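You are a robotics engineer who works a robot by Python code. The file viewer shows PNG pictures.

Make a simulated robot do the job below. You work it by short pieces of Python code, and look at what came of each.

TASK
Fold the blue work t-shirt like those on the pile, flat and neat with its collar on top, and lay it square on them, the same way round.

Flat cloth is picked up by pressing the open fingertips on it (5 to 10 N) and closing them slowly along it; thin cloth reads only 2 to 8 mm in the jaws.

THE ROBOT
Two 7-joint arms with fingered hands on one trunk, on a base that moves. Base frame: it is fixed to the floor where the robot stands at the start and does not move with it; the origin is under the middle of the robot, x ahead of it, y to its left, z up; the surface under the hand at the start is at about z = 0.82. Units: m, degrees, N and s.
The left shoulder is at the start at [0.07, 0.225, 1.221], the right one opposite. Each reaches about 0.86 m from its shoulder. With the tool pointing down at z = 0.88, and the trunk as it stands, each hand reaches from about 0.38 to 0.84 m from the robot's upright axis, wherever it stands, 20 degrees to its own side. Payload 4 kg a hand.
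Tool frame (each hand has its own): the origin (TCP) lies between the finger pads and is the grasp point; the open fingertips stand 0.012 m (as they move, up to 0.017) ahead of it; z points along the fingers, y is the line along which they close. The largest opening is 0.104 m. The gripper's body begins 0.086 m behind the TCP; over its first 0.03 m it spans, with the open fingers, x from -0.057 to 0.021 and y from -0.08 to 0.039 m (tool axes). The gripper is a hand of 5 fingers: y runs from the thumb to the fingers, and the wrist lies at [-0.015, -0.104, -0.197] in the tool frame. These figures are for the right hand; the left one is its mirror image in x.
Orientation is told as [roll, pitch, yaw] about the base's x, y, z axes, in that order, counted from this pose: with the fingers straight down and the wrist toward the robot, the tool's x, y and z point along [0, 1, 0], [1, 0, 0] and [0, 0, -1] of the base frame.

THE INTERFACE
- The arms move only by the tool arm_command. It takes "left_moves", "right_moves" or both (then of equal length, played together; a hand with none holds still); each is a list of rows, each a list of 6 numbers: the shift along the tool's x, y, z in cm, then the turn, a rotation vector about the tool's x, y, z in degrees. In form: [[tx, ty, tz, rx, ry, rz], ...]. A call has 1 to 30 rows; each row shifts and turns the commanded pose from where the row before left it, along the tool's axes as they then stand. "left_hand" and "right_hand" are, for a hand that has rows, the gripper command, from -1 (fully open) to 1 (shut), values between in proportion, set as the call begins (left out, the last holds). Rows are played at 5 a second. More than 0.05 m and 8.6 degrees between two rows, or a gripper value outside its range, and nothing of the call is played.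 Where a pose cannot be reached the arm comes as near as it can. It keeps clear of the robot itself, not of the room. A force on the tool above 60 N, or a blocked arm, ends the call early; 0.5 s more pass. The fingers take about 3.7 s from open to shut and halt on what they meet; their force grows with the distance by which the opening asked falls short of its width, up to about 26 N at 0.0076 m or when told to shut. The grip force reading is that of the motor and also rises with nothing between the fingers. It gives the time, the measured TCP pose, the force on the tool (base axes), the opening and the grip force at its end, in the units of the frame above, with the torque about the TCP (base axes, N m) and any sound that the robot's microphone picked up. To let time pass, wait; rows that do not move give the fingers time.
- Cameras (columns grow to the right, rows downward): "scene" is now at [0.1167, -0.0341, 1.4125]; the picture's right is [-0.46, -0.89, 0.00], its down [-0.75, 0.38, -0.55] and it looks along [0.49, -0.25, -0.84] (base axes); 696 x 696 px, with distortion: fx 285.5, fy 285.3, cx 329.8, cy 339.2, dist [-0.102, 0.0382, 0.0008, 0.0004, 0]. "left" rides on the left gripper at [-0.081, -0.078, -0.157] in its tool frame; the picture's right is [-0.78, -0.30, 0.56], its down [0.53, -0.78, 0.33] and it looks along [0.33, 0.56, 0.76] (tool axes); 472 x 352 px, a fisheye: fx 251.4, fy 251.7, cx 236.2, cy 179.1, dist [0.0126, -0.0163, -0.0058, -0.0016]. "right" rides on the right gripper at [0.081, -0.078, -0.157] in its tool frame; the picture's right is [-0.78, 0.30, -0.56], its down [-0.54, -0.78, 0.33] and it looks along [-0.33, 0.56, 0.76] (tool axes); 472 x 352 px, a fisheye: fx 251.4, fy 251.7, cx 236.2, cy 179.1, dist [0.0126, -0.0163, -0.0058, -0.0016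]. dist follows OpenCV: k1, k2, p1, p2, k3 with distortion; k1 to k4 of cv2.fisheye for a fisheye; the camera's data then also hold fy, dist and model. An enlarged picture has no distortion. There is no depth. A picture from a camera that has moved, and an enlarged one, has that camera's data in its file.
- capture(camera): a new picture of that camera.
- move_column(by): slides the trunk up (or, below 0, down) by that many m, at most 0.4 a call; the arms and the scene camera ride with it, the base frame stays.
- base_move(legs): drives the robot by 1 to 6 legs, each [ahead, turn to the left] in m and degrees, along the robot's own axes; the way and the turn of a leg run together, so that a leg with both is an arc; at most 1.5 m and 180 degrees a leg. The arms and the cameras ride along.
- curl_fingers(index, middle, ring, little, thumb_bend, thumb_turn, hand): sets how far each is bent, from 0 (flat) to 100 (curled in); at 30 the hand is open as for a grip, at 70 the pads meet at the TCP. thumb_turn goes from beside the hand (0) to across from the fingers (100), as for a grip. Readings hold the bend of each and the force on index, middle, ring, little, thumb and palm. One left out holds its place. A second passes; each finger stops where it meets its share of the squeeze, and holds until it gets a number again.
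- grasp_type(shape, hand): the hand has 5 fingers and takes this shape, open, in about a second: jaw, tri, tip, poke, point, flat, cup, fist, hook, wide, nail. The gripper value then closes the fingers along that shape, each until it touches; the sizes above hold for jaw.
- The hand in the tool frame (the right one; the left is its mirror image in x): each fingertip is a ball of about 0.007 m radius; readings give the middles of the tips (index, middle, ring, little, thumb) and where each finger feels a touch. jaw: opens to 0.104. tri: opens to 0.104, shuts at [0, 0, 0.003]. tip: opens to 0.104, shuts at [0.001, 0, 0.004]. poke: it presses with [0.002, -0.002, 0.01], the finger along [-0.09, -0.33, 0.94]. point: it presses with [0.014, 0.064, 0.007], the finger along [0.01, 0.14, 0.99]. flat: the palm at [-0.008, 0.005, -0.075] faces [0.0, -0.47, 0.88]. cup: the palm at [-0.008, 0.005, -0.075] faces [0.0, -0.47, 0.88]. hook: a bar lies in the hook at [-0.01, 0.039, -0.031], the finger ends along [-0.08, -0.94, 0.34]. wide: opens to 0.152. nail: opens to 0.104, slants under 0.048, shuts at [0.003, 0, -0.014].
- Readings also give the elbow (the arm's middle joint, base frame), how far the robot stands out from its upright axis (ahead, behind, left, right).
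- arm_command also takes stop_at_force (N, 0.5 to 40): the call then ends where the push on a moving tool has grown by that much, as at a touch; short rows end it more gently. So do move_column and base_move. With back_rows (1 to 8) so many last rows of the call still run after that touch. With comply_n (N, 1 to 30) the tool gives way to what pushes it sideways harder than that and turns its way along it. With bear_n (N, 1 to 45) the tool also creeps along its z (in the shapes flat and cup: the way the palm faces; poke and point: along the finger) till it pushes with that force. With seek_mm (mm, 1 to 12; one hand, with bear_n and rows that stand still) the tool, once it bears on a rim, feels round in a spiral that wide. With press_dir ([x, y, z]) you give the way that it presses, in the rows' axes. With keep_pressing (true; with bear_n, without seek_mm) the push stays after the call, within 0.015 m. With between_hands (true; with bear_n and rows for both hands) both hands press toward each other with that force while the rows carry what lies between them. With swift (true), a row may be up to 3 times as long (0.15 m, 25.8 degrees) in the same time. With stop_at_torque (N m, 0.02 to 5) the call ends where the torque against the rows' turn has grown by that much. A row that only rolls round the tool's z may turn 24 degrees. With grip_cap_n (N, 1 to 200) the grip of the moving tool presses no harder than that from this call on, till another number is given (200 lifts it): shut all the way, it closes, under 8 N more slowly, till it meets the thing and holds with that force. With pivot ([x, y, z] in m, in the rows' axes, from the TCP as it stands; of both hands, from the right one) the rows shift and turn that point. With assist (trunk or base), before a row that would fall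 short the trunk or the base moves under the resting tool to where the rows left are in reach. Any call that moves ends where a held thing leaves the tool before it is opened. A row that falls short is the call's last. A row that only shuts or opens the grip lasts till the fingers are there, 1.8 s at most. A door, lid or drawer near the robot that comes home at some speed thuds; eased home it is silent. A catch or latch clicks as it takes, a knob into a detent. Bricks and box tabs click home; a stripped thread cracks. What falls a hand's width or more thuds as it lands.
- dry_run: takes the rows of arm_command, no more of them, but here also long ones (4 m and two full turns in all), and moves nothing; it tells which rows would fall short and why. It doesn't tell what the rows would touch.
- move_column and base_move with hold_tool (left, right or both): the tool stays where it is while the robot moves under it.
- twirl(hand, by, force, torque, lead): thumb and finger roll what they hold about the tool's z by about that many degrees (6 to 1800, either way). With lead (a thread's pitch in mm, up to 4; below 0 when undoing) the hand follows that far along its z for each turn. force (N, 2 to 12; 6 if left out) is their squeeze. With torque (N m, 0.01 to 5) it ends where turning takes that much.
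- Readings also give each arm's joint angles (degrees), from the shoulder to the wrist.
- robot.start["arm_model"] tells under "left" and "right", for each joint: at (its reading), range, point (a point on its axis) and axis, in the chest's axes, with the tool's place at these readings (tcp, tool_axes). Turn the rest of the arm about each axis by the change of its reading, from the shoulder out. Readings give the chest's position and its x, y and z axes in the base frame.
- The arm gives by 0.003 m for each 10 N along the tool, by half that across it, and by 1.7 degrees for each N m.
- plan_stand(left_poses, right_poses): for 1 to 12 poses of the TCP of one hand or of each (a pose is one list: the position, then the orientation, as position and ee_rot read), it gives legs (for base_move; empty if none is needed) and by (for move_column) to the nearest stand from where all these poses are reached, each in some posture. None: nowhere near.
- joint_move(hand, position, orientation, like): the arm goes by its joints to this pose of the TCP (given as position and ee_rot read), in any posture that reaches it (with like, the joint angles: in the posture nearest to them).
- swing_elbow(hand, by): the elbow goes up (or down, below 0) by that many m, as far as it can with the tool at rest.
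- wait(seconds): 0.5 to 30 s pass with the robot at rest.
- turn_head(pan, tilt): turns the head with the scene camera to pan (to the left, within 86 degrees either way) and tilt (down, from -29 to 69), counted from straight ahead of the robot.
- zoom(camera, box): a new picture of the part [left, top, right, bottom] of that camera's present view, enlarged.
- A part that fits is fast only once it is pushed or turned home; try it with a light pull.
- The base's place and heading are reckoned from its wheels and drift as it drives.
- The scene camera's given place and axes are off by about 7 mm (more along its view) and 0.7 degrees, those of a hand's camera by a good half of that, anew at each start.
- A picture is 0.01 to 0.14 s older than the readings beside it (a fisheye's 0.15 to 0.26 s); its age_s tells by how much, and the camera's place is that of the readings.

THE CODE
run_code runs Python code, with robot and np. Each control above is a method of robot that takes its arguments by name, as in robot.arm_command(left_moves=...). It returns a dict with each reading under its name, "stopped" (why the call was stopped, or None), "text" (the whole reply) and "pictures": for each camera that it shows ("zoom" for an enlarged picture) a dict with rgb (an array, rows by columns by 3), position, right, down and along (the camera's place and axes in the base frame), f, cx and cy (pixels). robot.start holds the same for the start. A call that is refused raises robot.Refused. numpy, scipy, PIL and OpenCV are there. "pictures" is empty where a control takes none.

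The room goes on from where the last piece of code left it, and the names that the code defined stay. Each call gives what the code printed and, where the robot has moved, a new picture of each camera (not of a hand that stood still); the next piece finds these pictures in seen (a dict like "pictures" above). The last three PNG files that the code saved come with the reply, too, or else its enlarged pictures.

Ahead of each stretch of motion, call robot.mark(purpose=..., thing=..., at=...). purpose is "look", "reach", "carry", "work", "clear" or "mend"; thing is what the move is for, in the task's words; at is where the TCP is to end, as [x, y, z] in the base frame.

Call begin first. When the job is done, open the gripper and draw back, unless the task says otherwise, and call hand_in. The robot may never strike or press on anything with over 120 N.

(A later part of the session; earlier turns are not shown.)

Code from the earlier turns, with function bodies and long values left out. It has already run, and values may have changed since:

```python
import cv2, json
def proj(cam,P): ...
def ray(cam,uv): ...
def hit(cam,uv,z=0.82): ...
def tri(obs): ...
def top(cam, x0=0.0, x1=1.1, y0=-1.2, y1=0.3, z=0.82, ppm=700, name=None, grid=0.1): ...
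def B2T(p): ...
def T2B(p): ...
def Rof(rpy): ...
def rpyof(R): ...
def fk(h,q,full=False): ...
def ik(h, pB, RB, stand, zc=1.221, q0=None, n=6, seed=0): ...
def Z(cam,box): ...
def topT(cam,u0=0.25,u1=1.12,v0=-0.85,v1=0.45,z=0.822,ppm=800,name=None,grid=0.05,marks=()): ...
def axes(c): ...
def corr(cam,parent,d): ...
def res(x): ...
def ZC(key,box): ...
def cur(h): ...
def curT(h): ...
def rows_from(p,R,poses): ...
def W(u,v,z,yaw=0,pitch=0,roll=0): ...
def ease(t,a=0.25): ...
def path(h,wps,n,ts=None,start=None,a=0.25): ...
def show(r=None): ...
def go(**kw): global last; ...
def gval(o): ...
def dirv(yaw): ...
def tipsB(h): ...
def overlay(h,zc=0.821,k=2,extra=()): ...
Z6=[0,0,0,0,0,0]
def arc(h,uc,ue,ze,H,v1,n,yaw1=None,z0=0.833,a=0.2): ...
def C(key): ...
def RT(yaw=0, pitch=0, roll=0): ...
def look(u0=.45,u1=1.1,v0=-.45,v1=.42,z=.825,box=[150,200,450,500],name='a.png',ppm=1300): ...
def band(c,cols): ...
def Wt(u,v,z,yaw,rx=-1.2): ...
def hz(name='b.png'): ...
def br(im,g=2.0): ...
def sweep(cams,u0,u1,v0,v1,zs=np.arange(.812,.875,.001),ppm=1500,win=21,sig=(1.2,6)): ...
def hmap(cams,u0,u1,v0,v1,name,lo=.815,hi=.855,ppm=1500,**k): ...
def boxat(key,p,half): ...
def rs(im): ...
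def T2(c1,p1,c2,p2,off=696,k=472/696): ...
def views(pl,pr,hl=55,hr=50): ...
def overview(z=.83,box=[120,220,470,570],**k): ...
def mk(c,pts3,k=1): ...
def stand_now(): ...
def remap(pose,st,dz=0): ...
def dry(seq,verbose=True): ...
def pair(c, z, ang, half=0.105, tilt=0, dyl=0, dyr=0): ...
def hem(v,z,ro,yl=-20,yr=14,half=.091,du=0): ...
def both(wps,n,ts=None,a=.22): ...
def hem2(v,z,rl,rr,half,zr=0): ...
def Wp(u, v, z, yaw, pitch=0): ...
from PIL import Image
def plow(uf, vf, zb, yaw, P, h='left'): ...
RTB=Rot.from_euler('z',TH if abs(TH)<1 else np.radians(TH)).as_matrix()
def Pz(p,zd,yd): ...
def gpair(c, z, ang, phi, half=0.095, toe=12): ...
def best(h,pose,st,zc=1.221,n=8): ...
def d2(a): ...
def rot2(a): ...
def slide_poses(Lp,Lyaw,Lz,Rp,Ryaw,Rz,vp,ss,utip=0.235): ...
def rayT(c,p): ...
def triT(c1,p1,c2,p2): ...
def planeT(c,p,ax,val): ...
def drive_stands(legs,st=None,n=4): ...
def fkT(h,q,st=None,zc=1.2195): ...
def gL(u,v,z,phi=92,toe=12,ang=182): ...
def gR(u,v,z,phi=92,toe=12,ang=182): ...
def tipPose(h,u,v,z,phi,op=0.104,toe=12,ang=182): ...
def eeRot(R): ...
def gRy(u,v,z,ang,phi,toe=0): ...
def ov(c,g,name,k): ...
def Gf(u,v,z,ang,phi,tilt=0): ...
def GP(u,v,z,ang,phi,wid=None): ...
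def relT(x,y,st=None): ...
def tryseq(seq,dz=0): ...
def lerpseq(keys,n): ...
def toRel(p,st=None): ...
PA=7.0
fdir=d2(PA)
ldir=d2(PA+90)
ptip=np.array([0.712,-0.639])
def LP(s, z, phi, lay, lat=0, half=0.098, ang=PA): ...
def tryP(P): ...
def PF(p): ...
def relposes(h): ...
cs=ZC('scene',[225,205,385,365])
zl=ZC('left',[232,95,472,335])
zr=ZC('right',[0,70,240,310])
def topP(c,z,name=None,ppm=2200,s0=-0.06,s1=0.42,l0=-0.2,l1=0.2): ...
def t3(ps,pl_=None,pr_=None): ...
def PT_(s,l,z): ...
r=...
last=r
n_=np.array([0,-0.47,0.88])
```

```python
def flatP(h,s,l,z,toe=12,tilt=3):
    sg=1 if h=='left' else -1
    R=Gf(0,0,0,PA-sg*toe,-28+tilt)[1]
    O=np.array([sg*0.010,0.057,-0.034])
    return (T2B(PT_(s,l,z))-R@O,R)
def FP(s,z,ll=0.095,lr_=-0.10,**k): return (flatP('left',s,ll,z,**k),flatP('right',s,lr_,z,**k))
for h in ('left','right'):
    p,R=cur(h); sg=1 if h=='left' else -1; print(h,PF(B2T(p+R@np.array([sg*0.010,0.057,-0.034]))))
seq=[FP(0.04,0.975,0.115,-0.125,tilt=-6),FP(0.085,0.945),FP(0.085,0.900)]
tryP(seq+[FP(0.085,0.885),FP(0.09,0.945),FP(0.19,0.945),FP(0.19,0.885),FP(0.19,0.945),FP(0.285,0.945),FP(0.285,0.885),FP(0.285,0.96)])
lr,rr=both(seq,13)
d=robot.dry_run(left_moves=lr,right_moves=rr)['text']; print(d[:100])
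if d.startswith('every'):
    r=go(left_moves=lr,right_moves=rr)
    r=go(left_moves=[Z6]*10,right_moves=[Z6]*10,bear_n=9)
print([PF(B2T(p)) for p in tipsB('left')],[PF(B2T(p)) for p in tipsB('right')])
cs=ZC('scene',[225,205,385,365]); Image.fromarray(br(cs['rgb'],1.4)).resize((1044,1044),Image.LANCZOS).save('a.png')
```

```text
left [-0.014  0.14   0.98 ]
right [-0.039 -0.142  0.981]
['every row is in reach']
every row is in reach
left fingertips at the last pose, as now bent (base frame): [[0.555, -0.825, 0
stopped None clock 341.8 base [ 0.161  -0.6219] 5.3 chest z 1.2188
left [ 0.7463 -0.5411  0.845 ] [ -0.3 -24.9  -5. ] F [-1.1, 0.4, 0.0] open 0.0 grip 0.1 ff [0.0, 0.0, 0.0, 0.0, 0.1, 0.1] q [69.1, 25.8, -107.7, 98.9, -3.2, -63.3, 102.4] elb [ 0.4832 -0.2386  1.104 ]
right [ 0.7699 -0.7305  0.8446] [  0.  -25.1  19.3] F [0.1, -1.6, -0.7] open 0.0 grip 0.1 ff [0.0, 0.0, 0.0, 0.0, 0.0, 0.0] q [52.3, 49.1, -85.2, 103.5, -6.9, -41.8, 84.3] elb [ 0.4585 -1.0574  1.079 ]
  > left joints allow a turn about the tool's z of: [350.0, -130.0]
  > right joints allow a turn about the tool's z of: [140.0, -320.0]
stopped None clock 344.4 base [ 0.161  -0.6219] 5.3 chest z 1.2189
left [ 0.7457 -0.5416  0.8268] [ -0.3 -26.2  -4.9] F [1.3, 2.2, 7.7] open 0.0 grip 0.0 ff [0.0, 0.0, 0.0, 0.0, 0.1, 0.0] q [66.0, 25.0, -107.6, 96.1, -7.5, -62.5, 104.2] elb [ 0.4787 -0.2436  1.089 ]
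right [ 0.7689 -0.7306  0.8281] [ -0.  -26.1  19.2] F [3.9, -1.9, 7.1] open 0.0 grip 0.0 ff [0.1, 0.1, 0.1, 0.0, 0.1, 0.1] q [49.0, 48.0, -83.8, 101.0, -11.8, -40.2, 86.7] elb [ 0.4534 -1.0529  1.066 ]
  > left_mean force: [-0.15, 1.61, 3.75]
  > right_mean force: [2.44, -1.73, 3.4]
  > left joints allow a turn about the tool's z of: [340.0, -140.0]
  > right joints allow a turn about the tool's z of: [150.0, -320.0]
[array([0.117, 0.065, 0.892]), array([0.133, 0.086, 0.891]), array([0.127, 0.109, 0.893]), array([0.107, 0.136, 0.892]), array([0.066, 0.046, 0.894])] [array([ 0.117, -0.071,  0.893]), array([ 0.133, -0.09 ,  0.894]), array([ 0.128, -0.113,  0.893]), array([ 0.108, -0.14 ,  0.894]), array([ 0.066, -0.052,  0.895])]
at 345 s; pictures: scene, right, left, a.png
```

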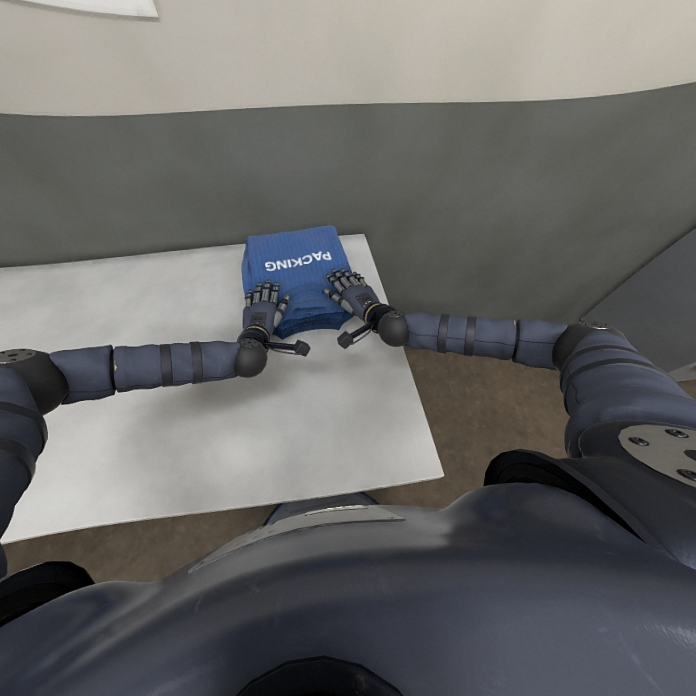

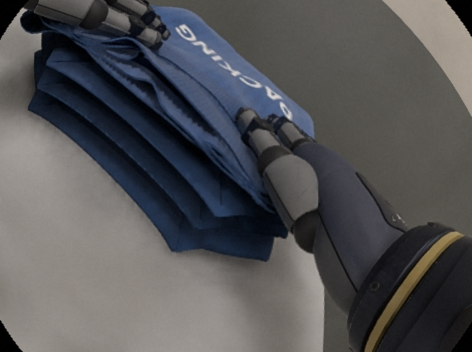

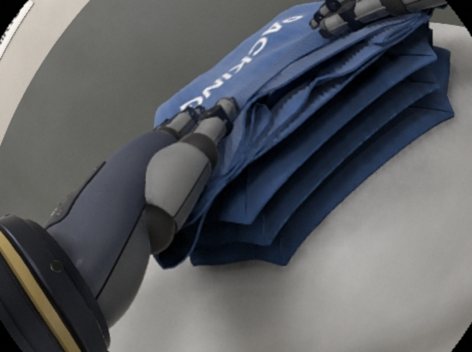

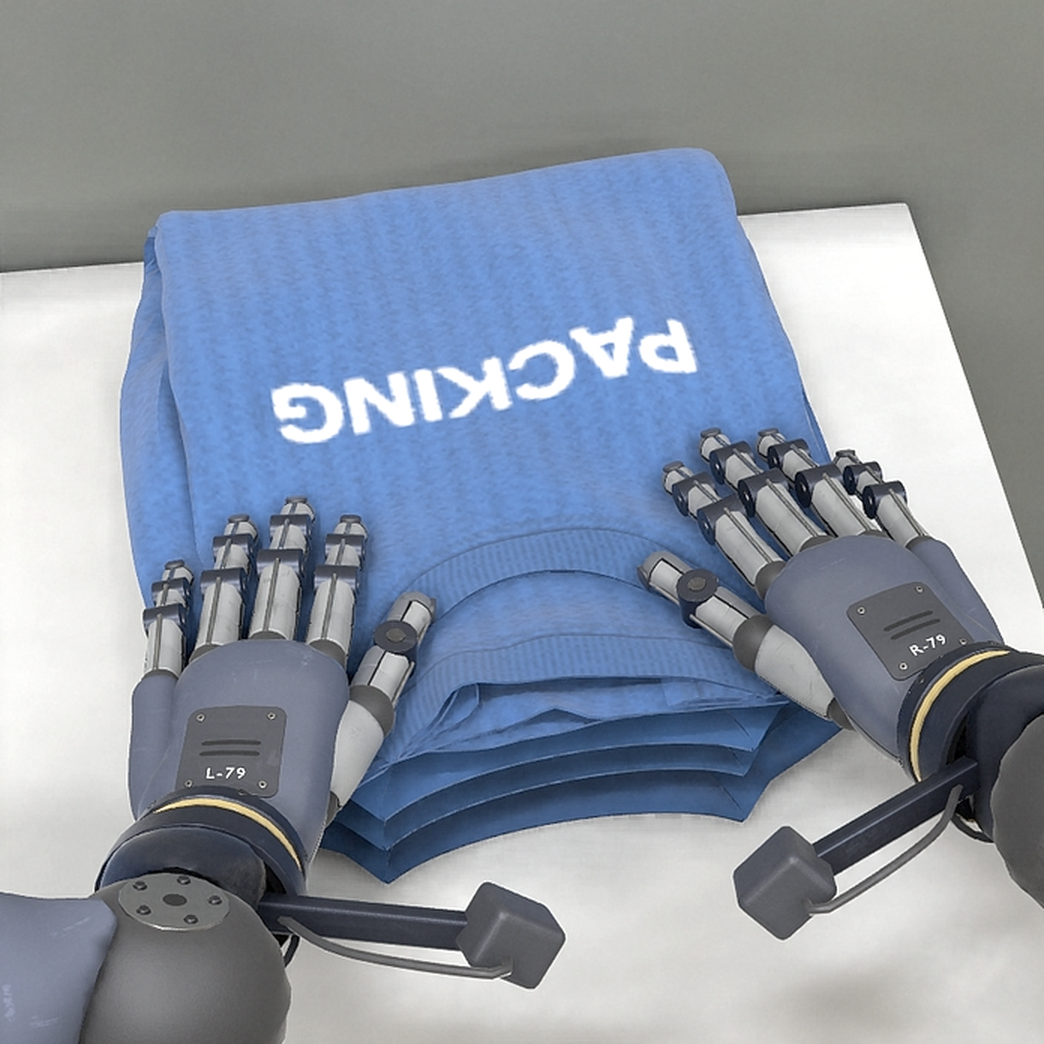

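```python
lr,rr=both([FP(0.085,0.92),FP(0.10,0.96)],6)
r=go(left_moves=lr,right_moves=rr)
cs=ZC('scene',[225,205,385,365]); Image.fromarray(br(cs['rgb'],1.4)).resize((1044,1044),Image.LANCZOS).save('a.png')
cl=C('left'); cr=C('right'); Image.fromarray(br(np.hstack([cl['rgb'],cr['rgb']]),1.6)).resize((1888,704),Image.LANCZOS).save('b.png')
```

```text
stopped None clock 348.1 base [ 0.161  -0.6219] 5.3 chest z 1.2192
left [ 0.7631 -0.5382  0.8972] [ -0.1 -23.6  -4.9] F [1.6, 0.7, -0.9] open 0.0961 grip 0.1 ff [0.0, 0.1, 0.0, 0.1, 0.0, 0.0] q [74.4, 27.3, -103.8, 101.6, 6.2, -63.4, 95.5] elb [ 0.4887 -0.231   1.133 ]
right [ 0.786  -0.7288  0.8987] [  0.1 -23.9  19. ] F [-0.1, -0.2, -2.8] open 0.0961 grip 0.1 ff [0.0, 0.0, 0.1, 0.0, 0.0, 0.0] q [59.3, 50.3, -84.1, 106.5, 6.3, -44.3, 75.9] elb [ 0.4707 -1.0611  1.106 ]
  > left joints allow a turn about the tool's z of: [350.0, -120.0]
  > right joints allow a turn about the tool's z of: [130.0, -330.0]
at 348 s; pictures: scene, right, left, a.png, b.png
```

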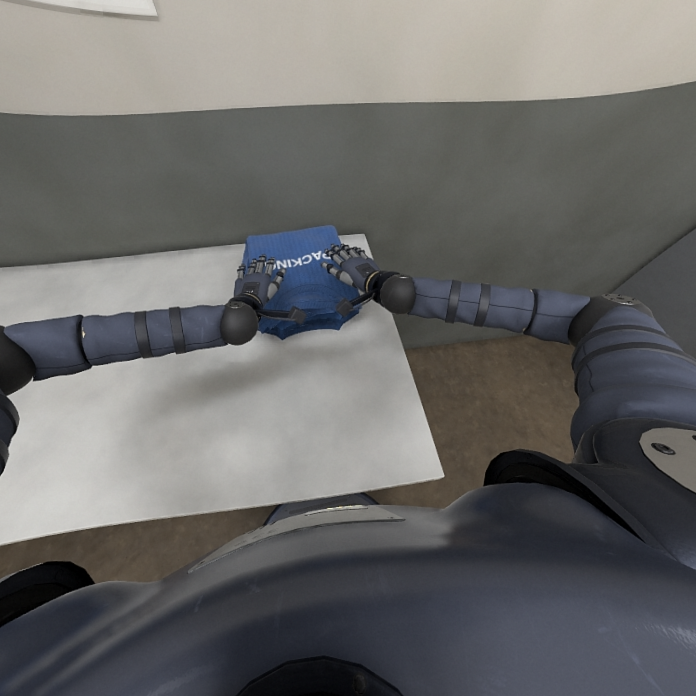

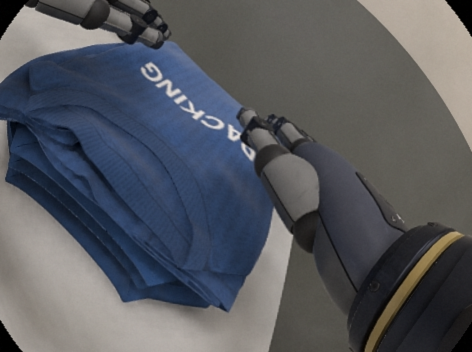

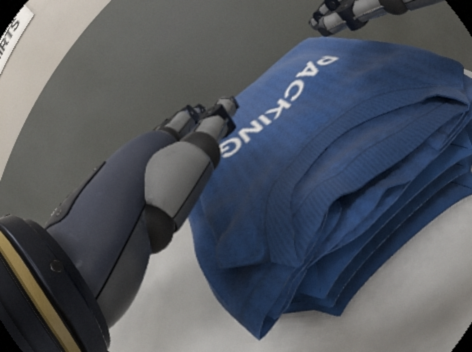

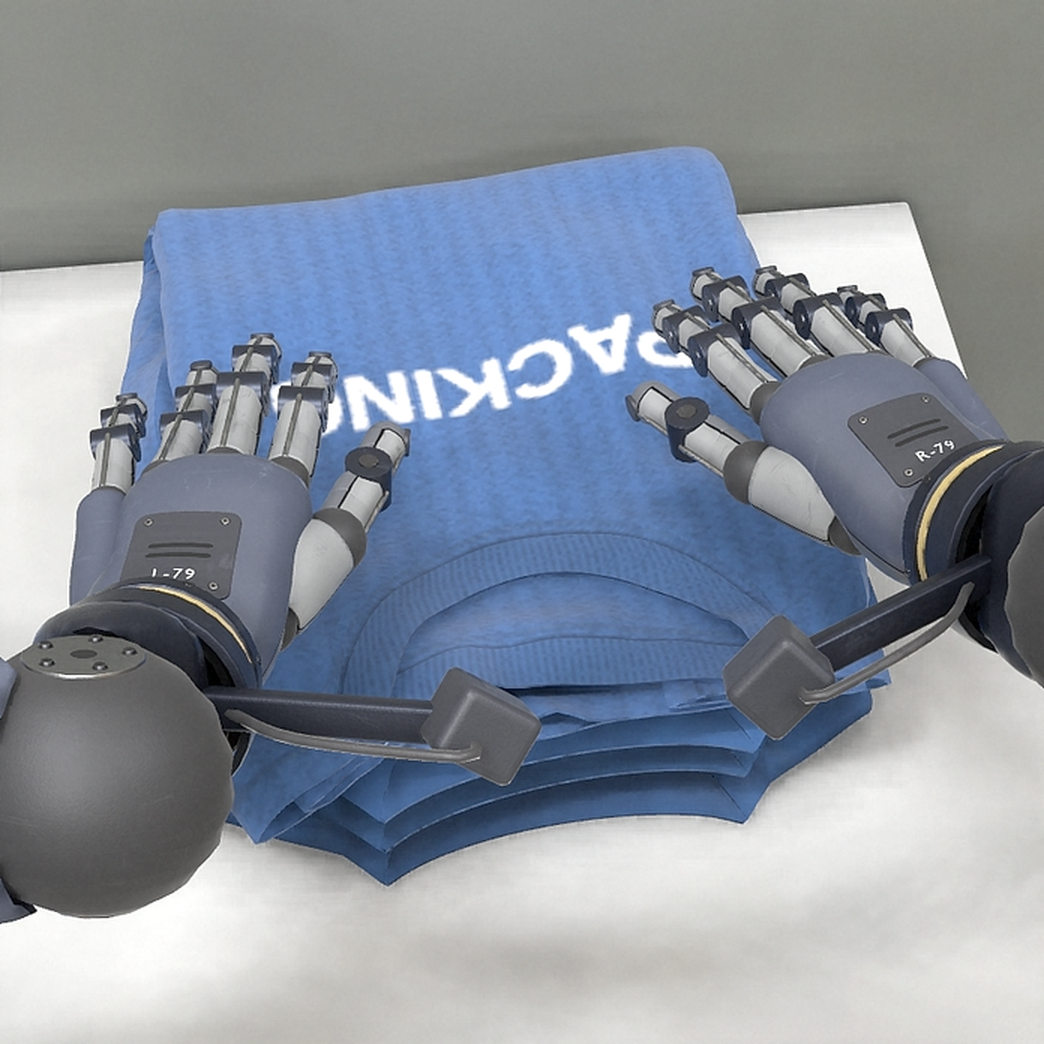

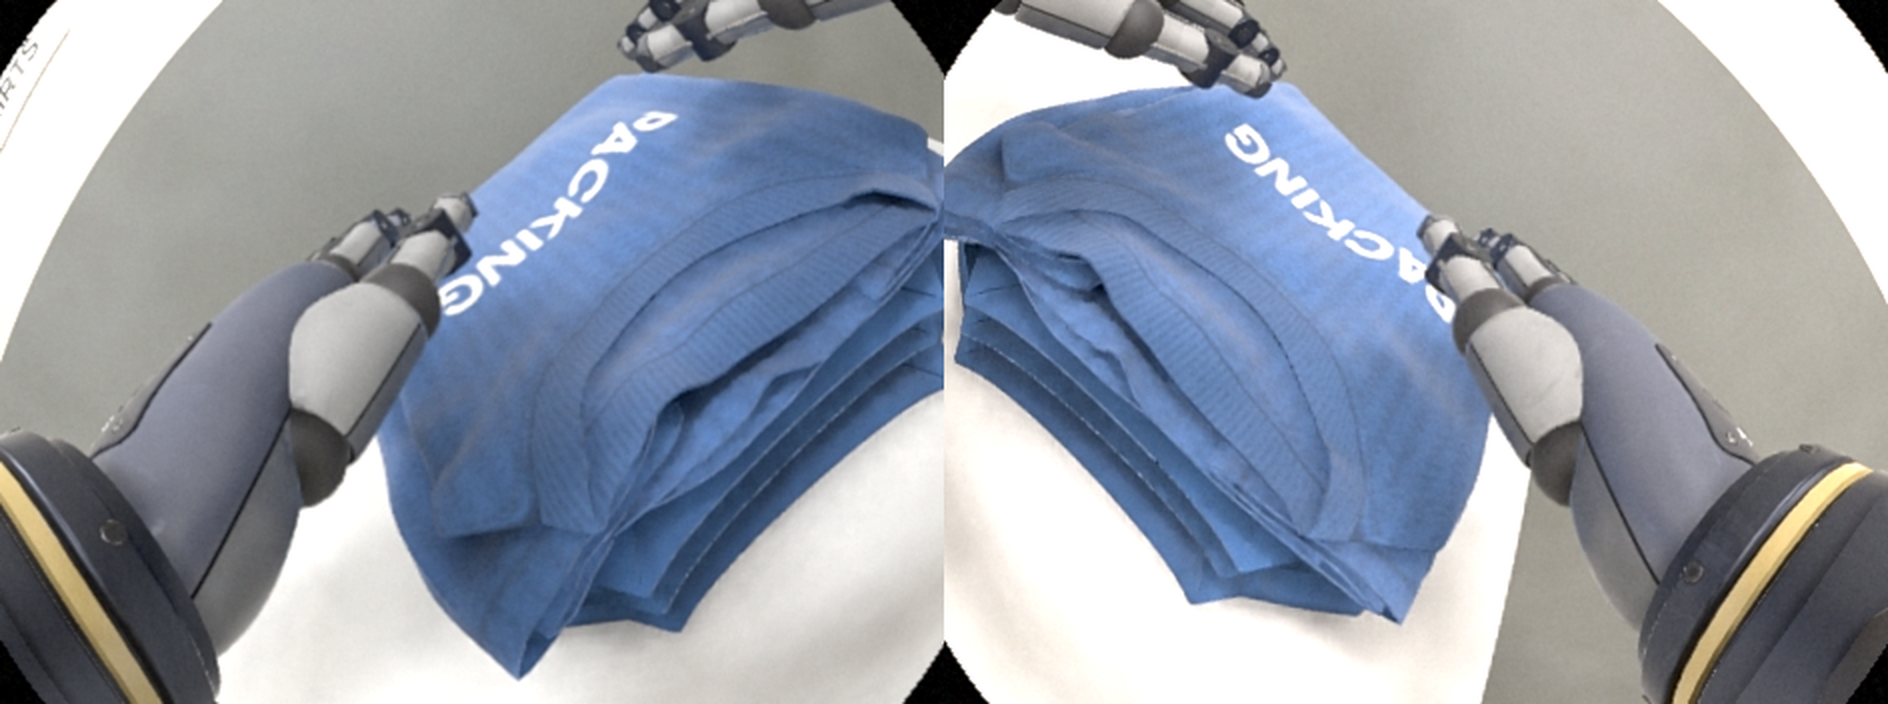

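```python
print('shL',[PF(triT(cl,(220,266.5),cr,(30,64))[0]),triT(cl,(220,266.5),cr,(30,64))[1]],'collar',PF(triT(cl,(333,202),cr,(74,130))[0]))
robot.mark(purpose="work",thing="blue work t-shirt (pat flat)",at=list(flatP('left',0.288,0.095,0.885)[0]))
seq=[FP(0.24,0.96),FP(0.288,0.94),FP(0.288,0.895)]
lr,rr=both(seq,13)
d=robot.dry_run(left_moves=lr,right_moves=rr)['text']; print(d[:100])
if d.startswith('every'):
    r=go(left_moves=lr,right_moves=rr)
    r=go(left_moves=[Z6]*8,right_moves=[Z6]*8,bear_n=9)
print([PF(B2T(p)) for p in tipsB('left')],[PF(B2T(p)) for p in tipsB('right')])
cs=ZC('scene',[225,205,385,365]); Image.fromarray(br(cs['rgb'],1.4)).resize((1044,1044),Image.LANCZOS).save('a.png')
```

```text
shL [array([0.034, 0.116, 0.902]), 0.0007] collar [0.022 0.033 0.9  ]
every row is in reach
left fingertips at the last pose, as now bent (base frame): [[0.751, -0.878, 0
stopped None clock 351.4 base [ 0.1609 -0.6219] 5.3 chest z 1.2179
left [ 0.9483 -0.5173  0.8402] [  0.1 -25.   -5.2] F [-0.1, 2.0, -0.2] open 0.0961 grip 0.1 ff [0.1, 0.0, 0.1, 0.0, 0.0, 0.0] q [70.0, 4.4, -102.0, 38.4, 13.0, -23.9, 86.1] elb [ 0.5196 -0.3565  1.101 ]
right [ 0.9717 -0.7057  0.8408] [ -0.3 -24.6  19.2] F [-0.4, -1.4, -0.5] open 0.0961 grip 0.1 ff [0.0, 0.1, 0.1, 0.0, 0.0, 0.1] q [66.9, 20.3, -90.6, 44.0, 25.8, -12.7, 59.6] elb [ 0.5526 -0.9077  1.093 ]
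  > left joints allow a turn about the tool's z of: [40.0, -40.0]
  > right joints allow a turn about the tool's z of: [70.0, -30.0]
stopped None clock 353.5 base [ 0.1609 -0.6219] 5.3 chest z 1.218
left [ 0.947  -0.5177  0.8273] [ -0.1 -26.   -5.2] F [-1.8, 0.0, 7.2] open 0.0961 grip 0.1 ff [0.1, 0.0, 0.0, 0.1, 0.0, 0.0] q [67.4, 2.6, -100.1, 34.0, 7.4, -21.5, 89.0] elb [ 0.5151 -0.3669  1.088 ]
right [ 0.9697 -0.7048  0.8296] [ -0.1 -25.5  18.9] F [-1.3, 0.9, 7.8] open 0.0 grip 0.1 ff [0.0, 0.1, 0.0, 0.0, 0.0, 0.0] q [64.1, 18.8, -86.7, 41.1, 21.5, -11.0, 60.0] elb [ 0.5474 -0.9001  1.08  ]
  > left_mean force: [-0.89, 0.55, 3.65]
  > right_mean force: [-0.11, -0.19, 4.28]
  > left joints allow a turn about the tool's z of: [30.0, -30.0]
  > right joints allow a turn about the tool's z of: [70.0, -30.0]
[array([0.319, 0.065, 0.892]), array([0.335, 0.084, 0.892]), array([0.331, 0.108, 0.891]), array([0.31 , 0.135, 0.893]), array([0.27 , 0.047, 0.894])] [array([ 0.32 , -0.069,  0.894]), array([ 0.334, -0.09 ,  0.893]), array([ 0.331, -0.113,  0.894]), array([ 0.311, -0.139,  0.895]), array([ 0.271, -0.053,  0.898])]
at 354 s; pictures: scene, right, left, a.png
```

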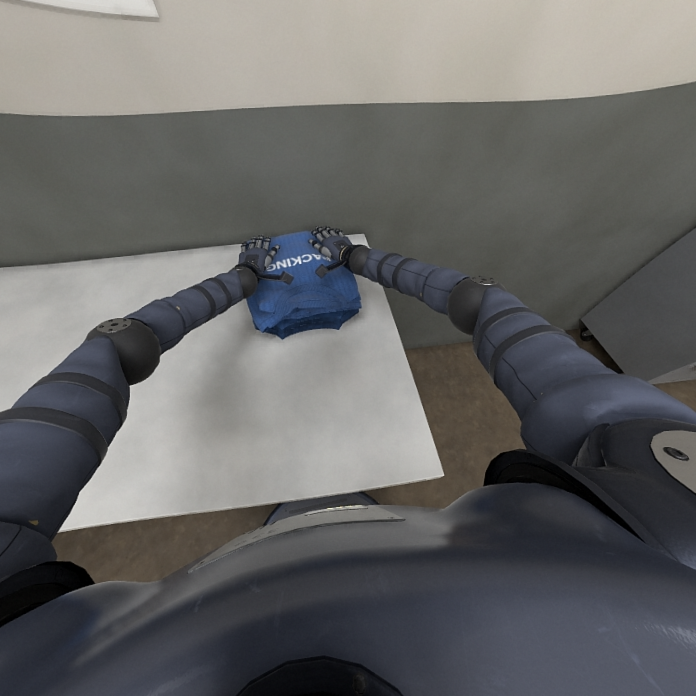

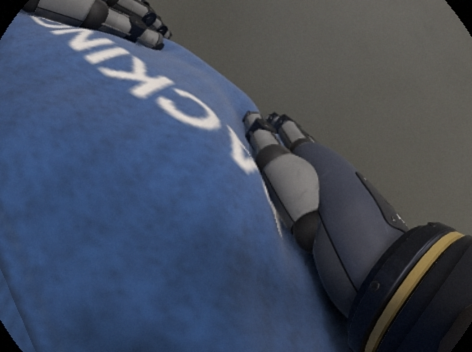

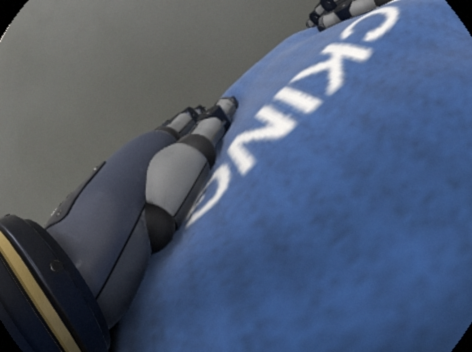

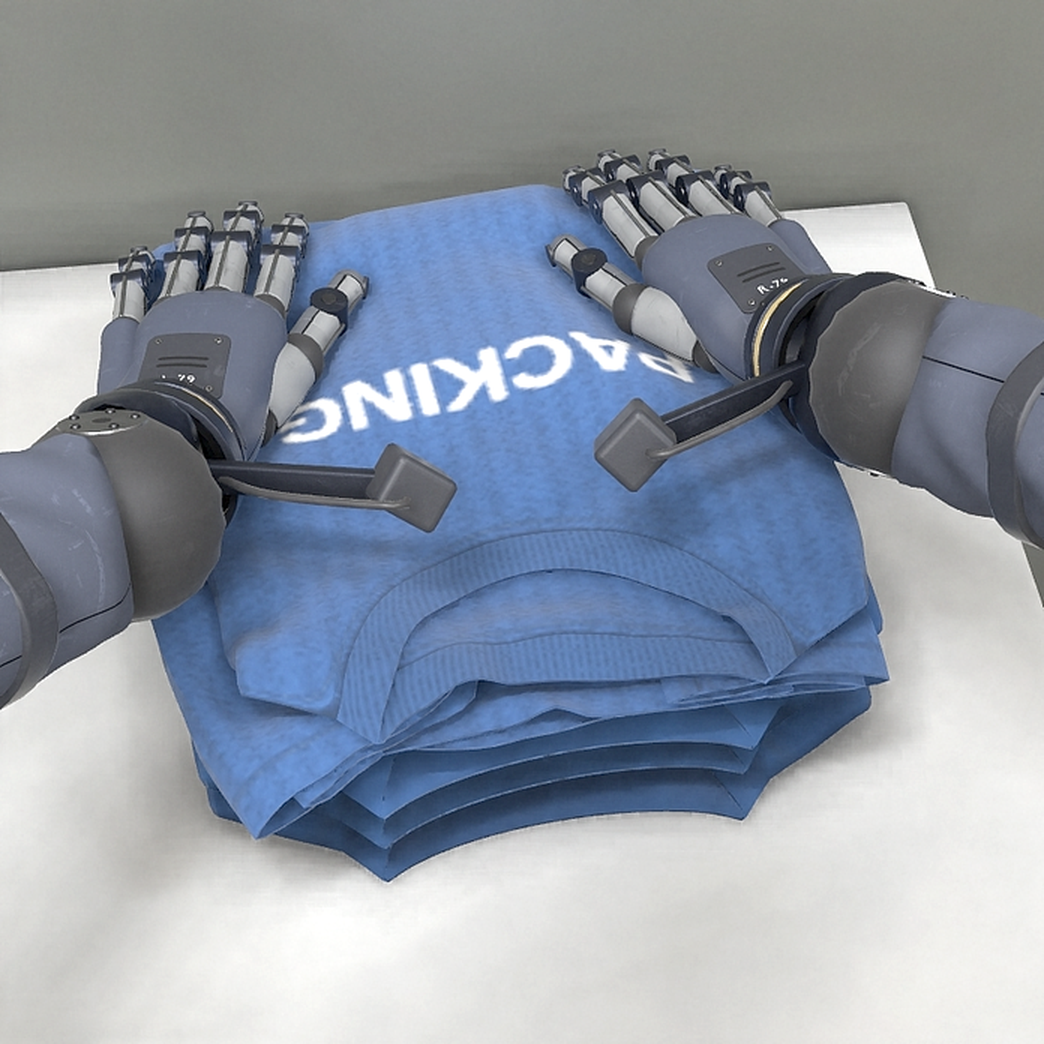

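```python
fin=FP(-0.10,1.0,0.15,-0.16,toe=14,tilt=-8)
robot.mark(purpose="clear",thing="blue work t-shirt",at=list(fin[0][0]))
seq=[FP(0.287,0.935),FP(0.22,0.99,0.10,-0.105),fin]
lr,rr=both(seq,17)
d=robot.dry_run(left_moves=lr,right_moves=rr)['text']; print(d[:100])
if d.startswith('every'):
    r=go(left_moves=lr,right_moves=rr)
cs=ZC('scene',[225,205,385,365]); Image.fromarray(br(cs['rgb'],1.4)).resize((1392,1392),Image.LANCZOS).save('a.png')
Image.fromarray(np.hstack([topP(cs,0.885),topP(cs,0.90)])).save('c.png')
cl=C('left'); cr=C('right')
pc=list(PT_(0.13,0,0.88))
zl=ZC('left',boxat('left',pc,95)); zr=ZC('right',boxat('right',pc,95))
Image.fromarray(np.hstack([br(zl['rgb'],1.7),br(zr['rgb'],1.7)])).resize((1888,944),Image.LANCZOS).save('b.png')
```

```text
every row is in reach
left fingertips at the last pose, as now bent (base frame): [[0.39, -0.726, 1.
stopped None clock 358.5 base [ 0.161  -0.6219] 5.3 chest z 1.2184
left [ 0.569  -0.5095  0.9387] [  0.2 -34.9  -6.7] F [-0.6, 1.4, -1.4] open 0.0 grip 0.0 ff [0.1, 0.1, 0.1, 0.0, 0.0, 0.1] q [63.5, 40.3, -113.1, 140.8, -25.5, -93.5, 98.6] elb [ 0.426 -0.171  1.094]
right [ 0.6067 -0.8117  0.936 ] [ -0.2 -35.3  21.2] F [-0.6, -1.3, -1.6] open 0.0 grip 0.0 ff [0.0, 0.1, 0.0, 0.0, 0.0, 0.0] q [34.7, 82.5, -81.8, 140.0, -39.1, -47.1, 104.6] elb [ 0.3212 -1.1586  1.168 ]
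  > left joints allow a turn about the tool's z of: [100.0, -90.0]
  > right joints allow a turn about the tool's z of: [30.0, -40.0]
at 358 s; pictures: scene, right, left, a.png, c.png, b.png
```

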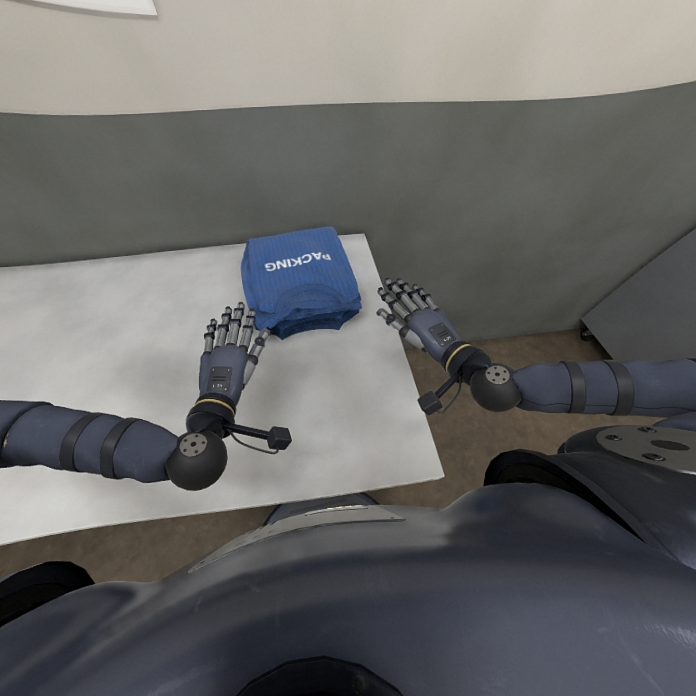

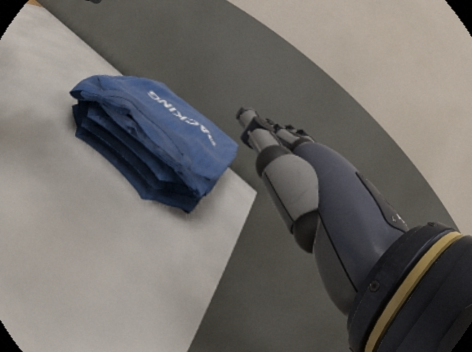

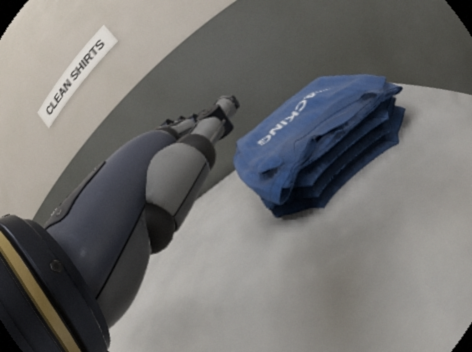

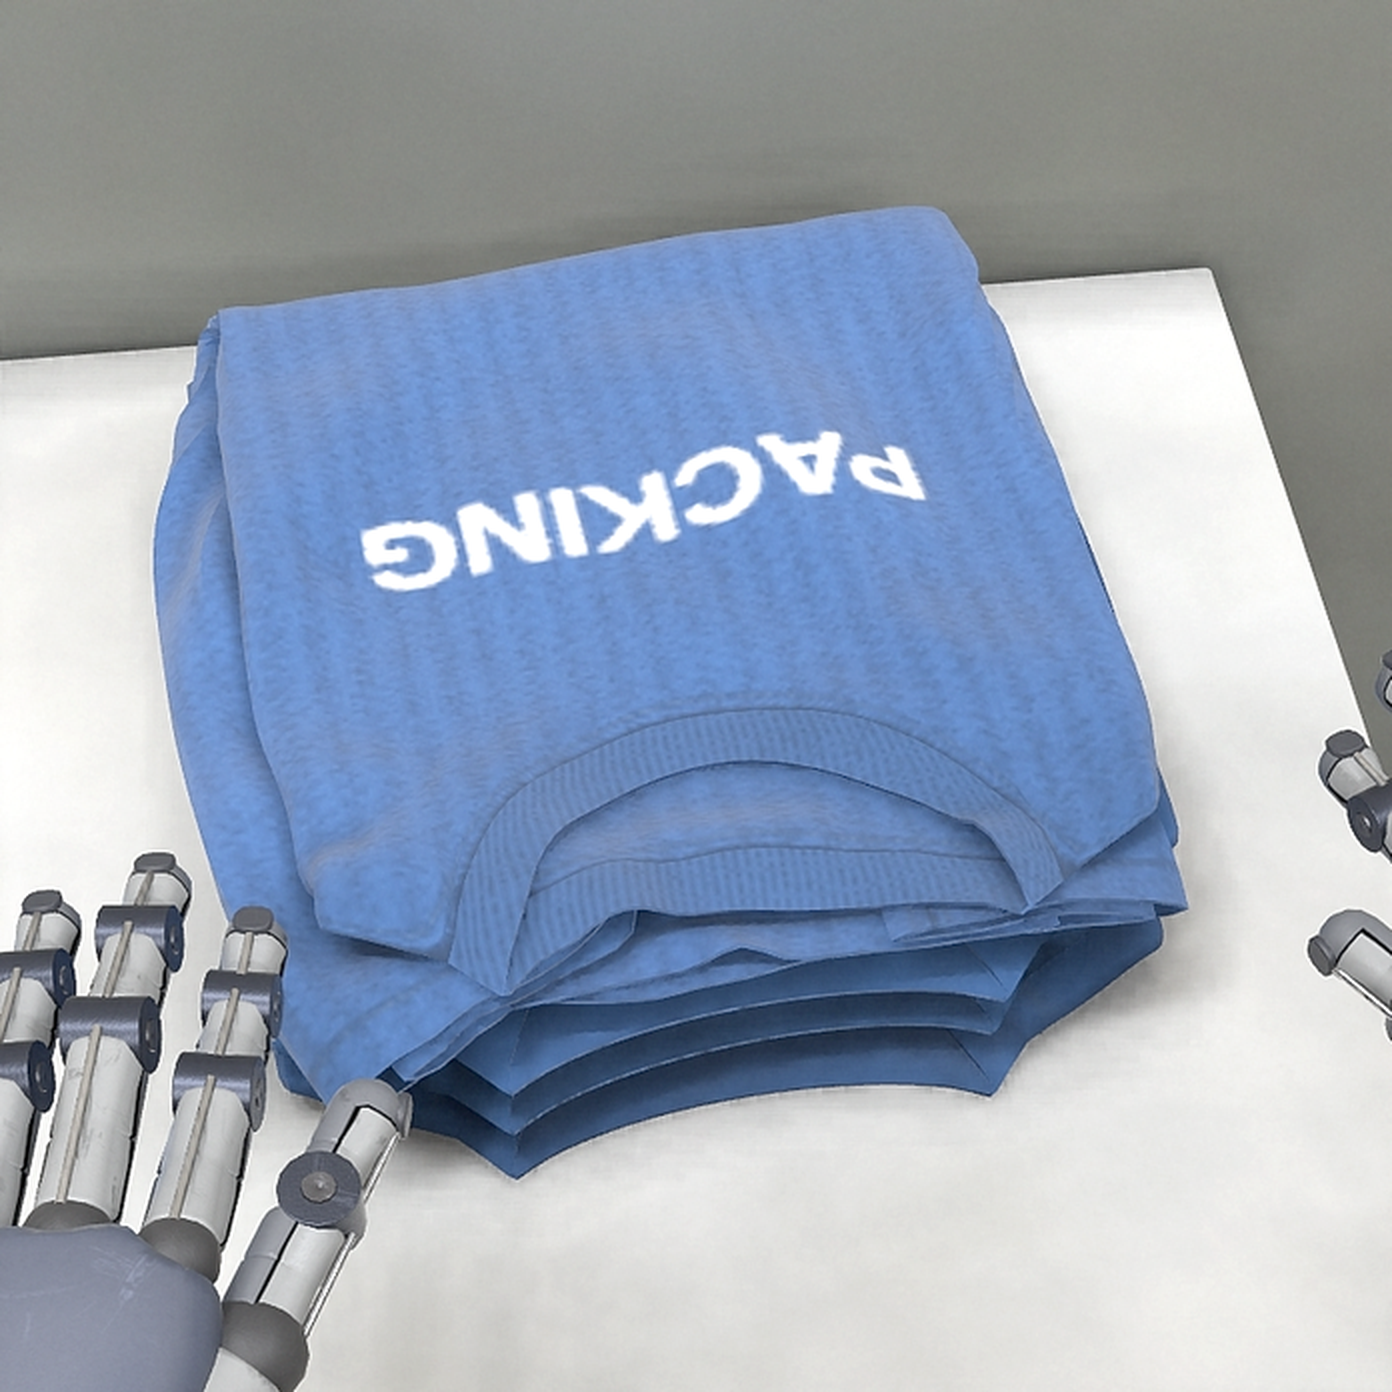

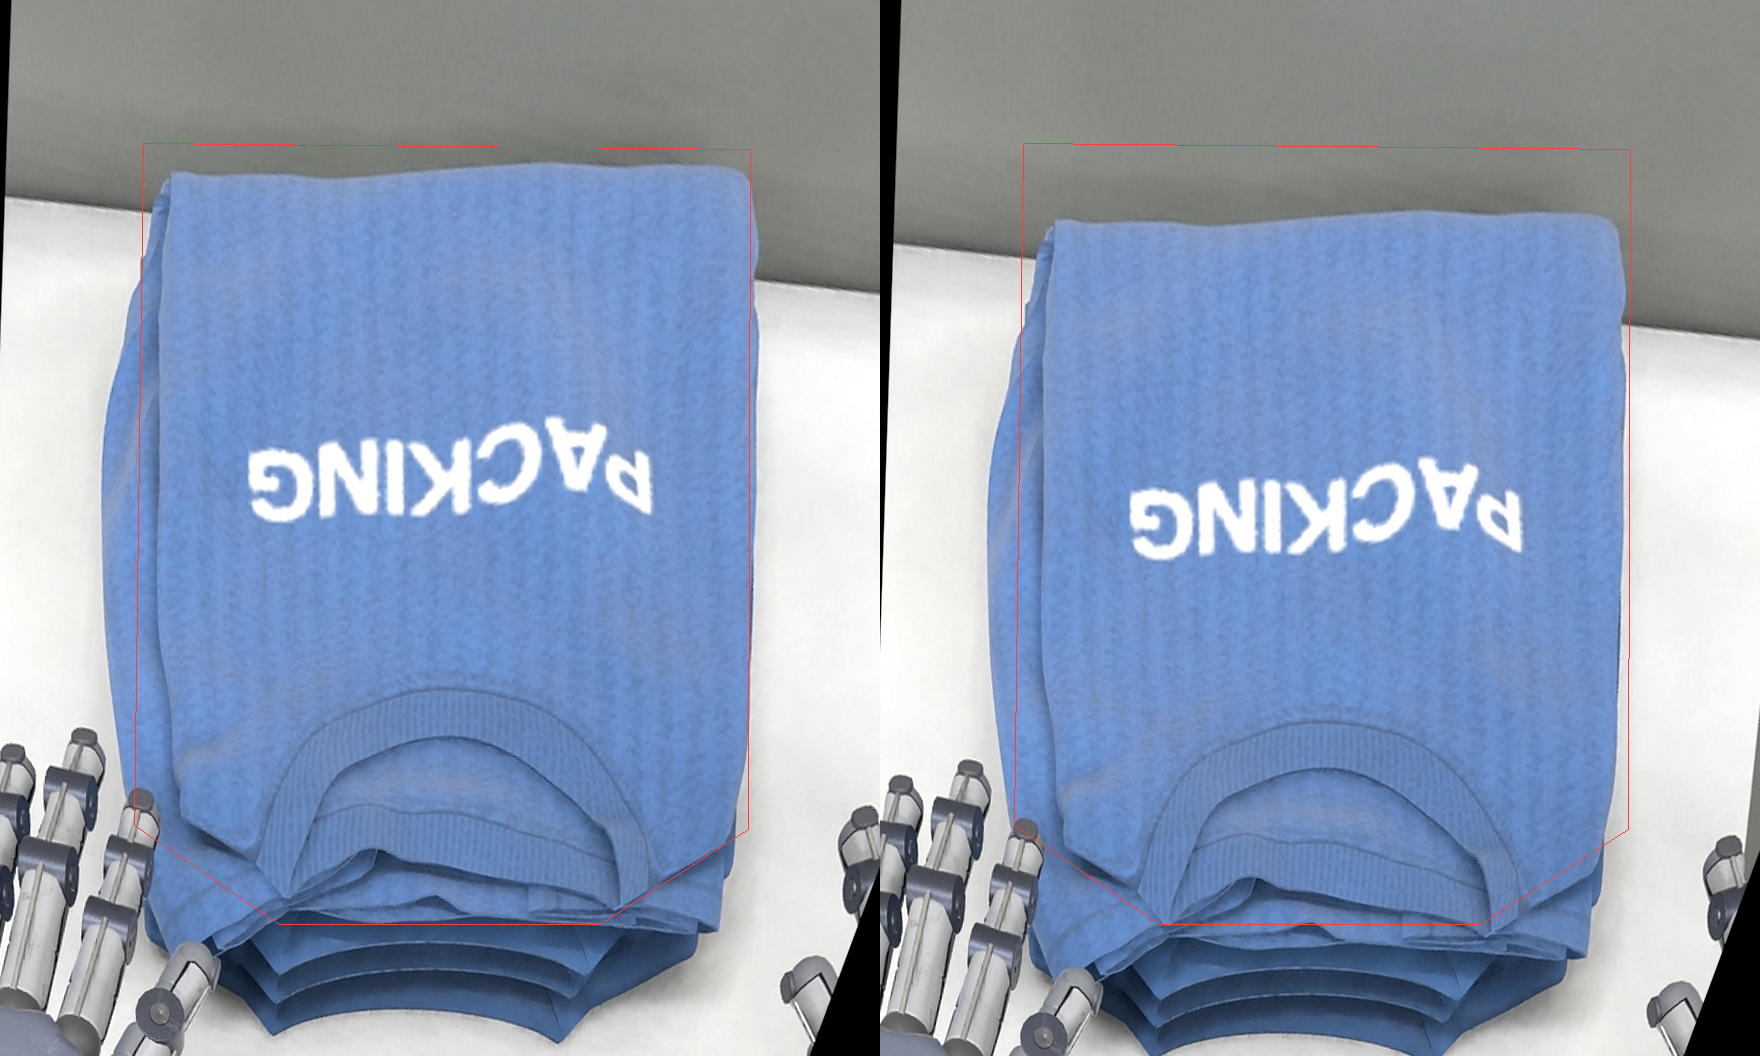

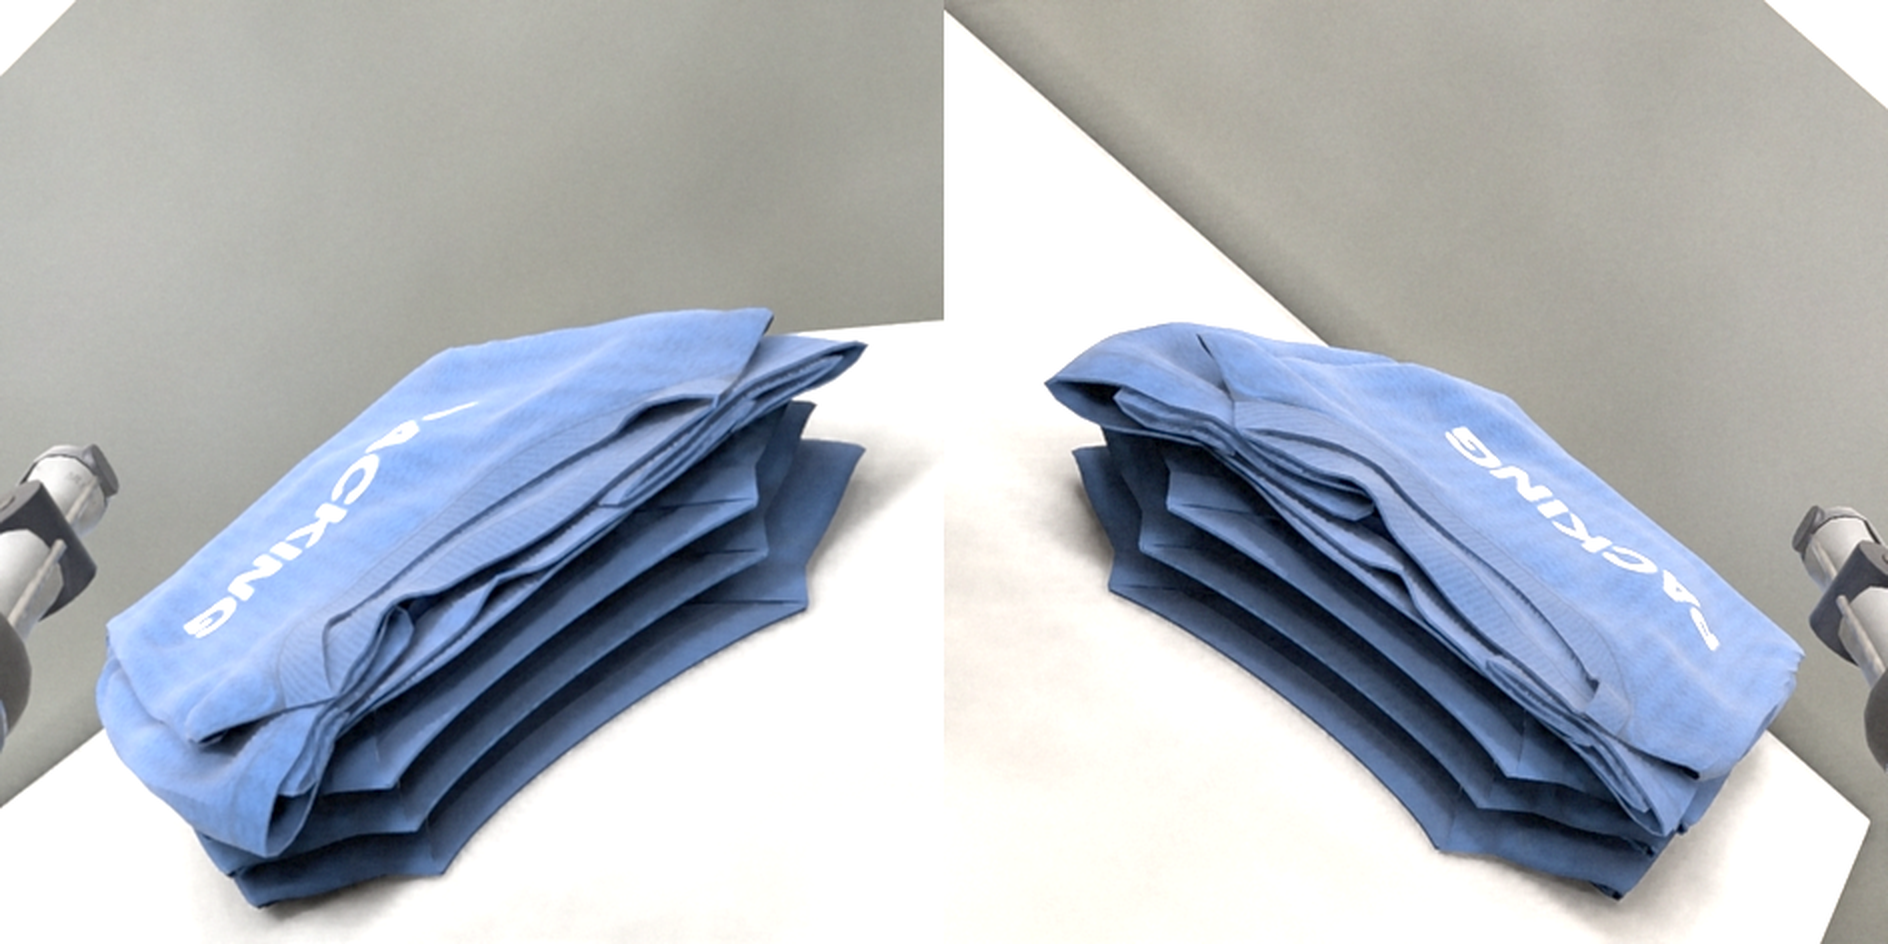

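```python
print('tipL',t3((505,995),(338,698),(1238,432)))
print('tipR',t3((1027,912),(716,405),(1593,712)))
print('shL',t3((318,925),(192,742),(1199,336)))
print('shR',t3((1158,803),(770,311),(1700,778)))
print('farL',t3((220,311),(107,622),(1508,396)))
print('farR',t3((935,209),(450,348),(1802,652)))
print('hemR',t3((1187,908),(866,345),(1660,836)))
print('hemL',PF(triT(zl,np.array((270,856))/2,zr,np.array((1045-944,383))/2)[0]))
print('G',t3((400,555),(212,622),(1468,445)),'C',t3((715,488),(358,480),(1618,555)))
print('pile tips',t3((514,1093),(398,788),(1169,506)),t3((1004,1000),(757,509),(1508,777)),t3((518,1177),(443,874),(1109,589)),t3((991,1096),(806,608),(1437,849)))
robot.mark(purpose="clear",thing="blue work t-shirt",at=list(cur('right')[0]))
r=robot.grasp_type(shape='jaw',hand='left'); r=robot.grasp_type(shape='jaw',hand='right'); last=r; show(r)
print([PF(B2T(p)) for p in tipsB('left')],[PF(B2T(p)) for p in tipsB('right')])
cs2=ZC('scene',[205,195,405,395]); Image.fromarray(br(cs2['rgb'],1.3)).resize((1044,1044),Image.LANCZOS).save('a.png')
```

```text
tipL [array([0.007, 0.068, 0.89 ]), 0.0027, array([0.006, 0.069, 0.892]), 0.0009]
tipR [array([ 0.002, -0.08 ,  0.89 ]), 0.0021, array([ 0.001, -0.081,  0.894]), 0.0052]
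shL [array([0.036, 0.116, 0.9  ]), 0.0003, array([0.038, 0.116, 0.899]), 0.0011]
shR [array([ 0.032, -0.129,  0.891]), 0.0023, array([ 0.035, -0.128,  0.888]), 0.0013]
farL [array([0.318, 0.119, 0.9  ]), 0.0018, array([0.317, 0.119, 0.902]), 0.001]
farR [array([ 0.31 , -0.142,  0.899]), 0.0242, array([ 0.327, -0.135,  0.894]), 0.0013]
hemR [array([ 0.006, -0.132,  0.872]), 0.0026, array([ 0.007, -0.13 ,  0.872]), 0.0019]
hemL [-0.011  0.119  0.869]
G [array([0.196, 0.074, 0.888]), 0.0037, array([0.192, 0.075, 0.892]), 0.0005] C [array([ 0.192, -0.029,  0.898]), 0.0038, array([ 0.188, -0.025,  0.9  ]), 0.0048]
pile tips [array([0.003, 0.071, 0.851]), 0.0032, array([-0.002,  0.073,  0.859]), 0.0008] [array([-0.   , -0.075,  0.853]), 0.0032, array([-0.001, -0.073,  0.856]), 0.0002] [array([0.   , 0.077, 0.813]), 0.0013, array([-0.003,  0.077,  0.819]), 0.0008] [array([-0.008, -0.07 ,  0.816]), 0.0025, array([-0.008, -0.069,  0.818]), 0.0007]
stopped None clock 360.3 base [ 0.161  -0.6219] 5.3 chest z 1.2184
left [ 0.5692 -0.5097  0.9387] [  0.2 -34.8  -6.7] F [-0.6, 1.5, -1.4] open 0.0993 grip 0.1 ff [0.0, 0.1, 0.0, 0.1, 0.0, 0.1] q [63.6, 40.3, -113.1, 140.8, -25.4, -93.5, 98.6] elb [ 0.426 -0.171  1.094]
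right [ 0.6068 -0.8116  0.9359] [ -0.2 -35.3  21.2] F [-0.7, -1.4, -1.7] open 0.0972 grip 0.0 ff [0.1, 0.0, 0.0, 0.1, 0.0, 0.0] q [34.7, 82.4, -81.8, 140.0, -39.0, -47.1, 104.5] elb [ 0.3212 -1.1586  1.168 ]
[array([-0.079,  0.127,  0.97 ]), array([-0.074,  0.145,  0.97 ]), array([-0.072,  0.162,  0.973]), array([-0.081,  0.18 ,  0.987]), array([-0.173,  0.156,  0.903])] [array([-0.079, -0.141,  0.968]), array([-0.073, -0.156,  0.969]), array([-0.068, -0.172,  0.976]), array([-0.079, -0.193,  0.987]), array([-0.166, -0.16 ,  0.902])]
at 360 s; pictures: scene, right, left, a.png
```

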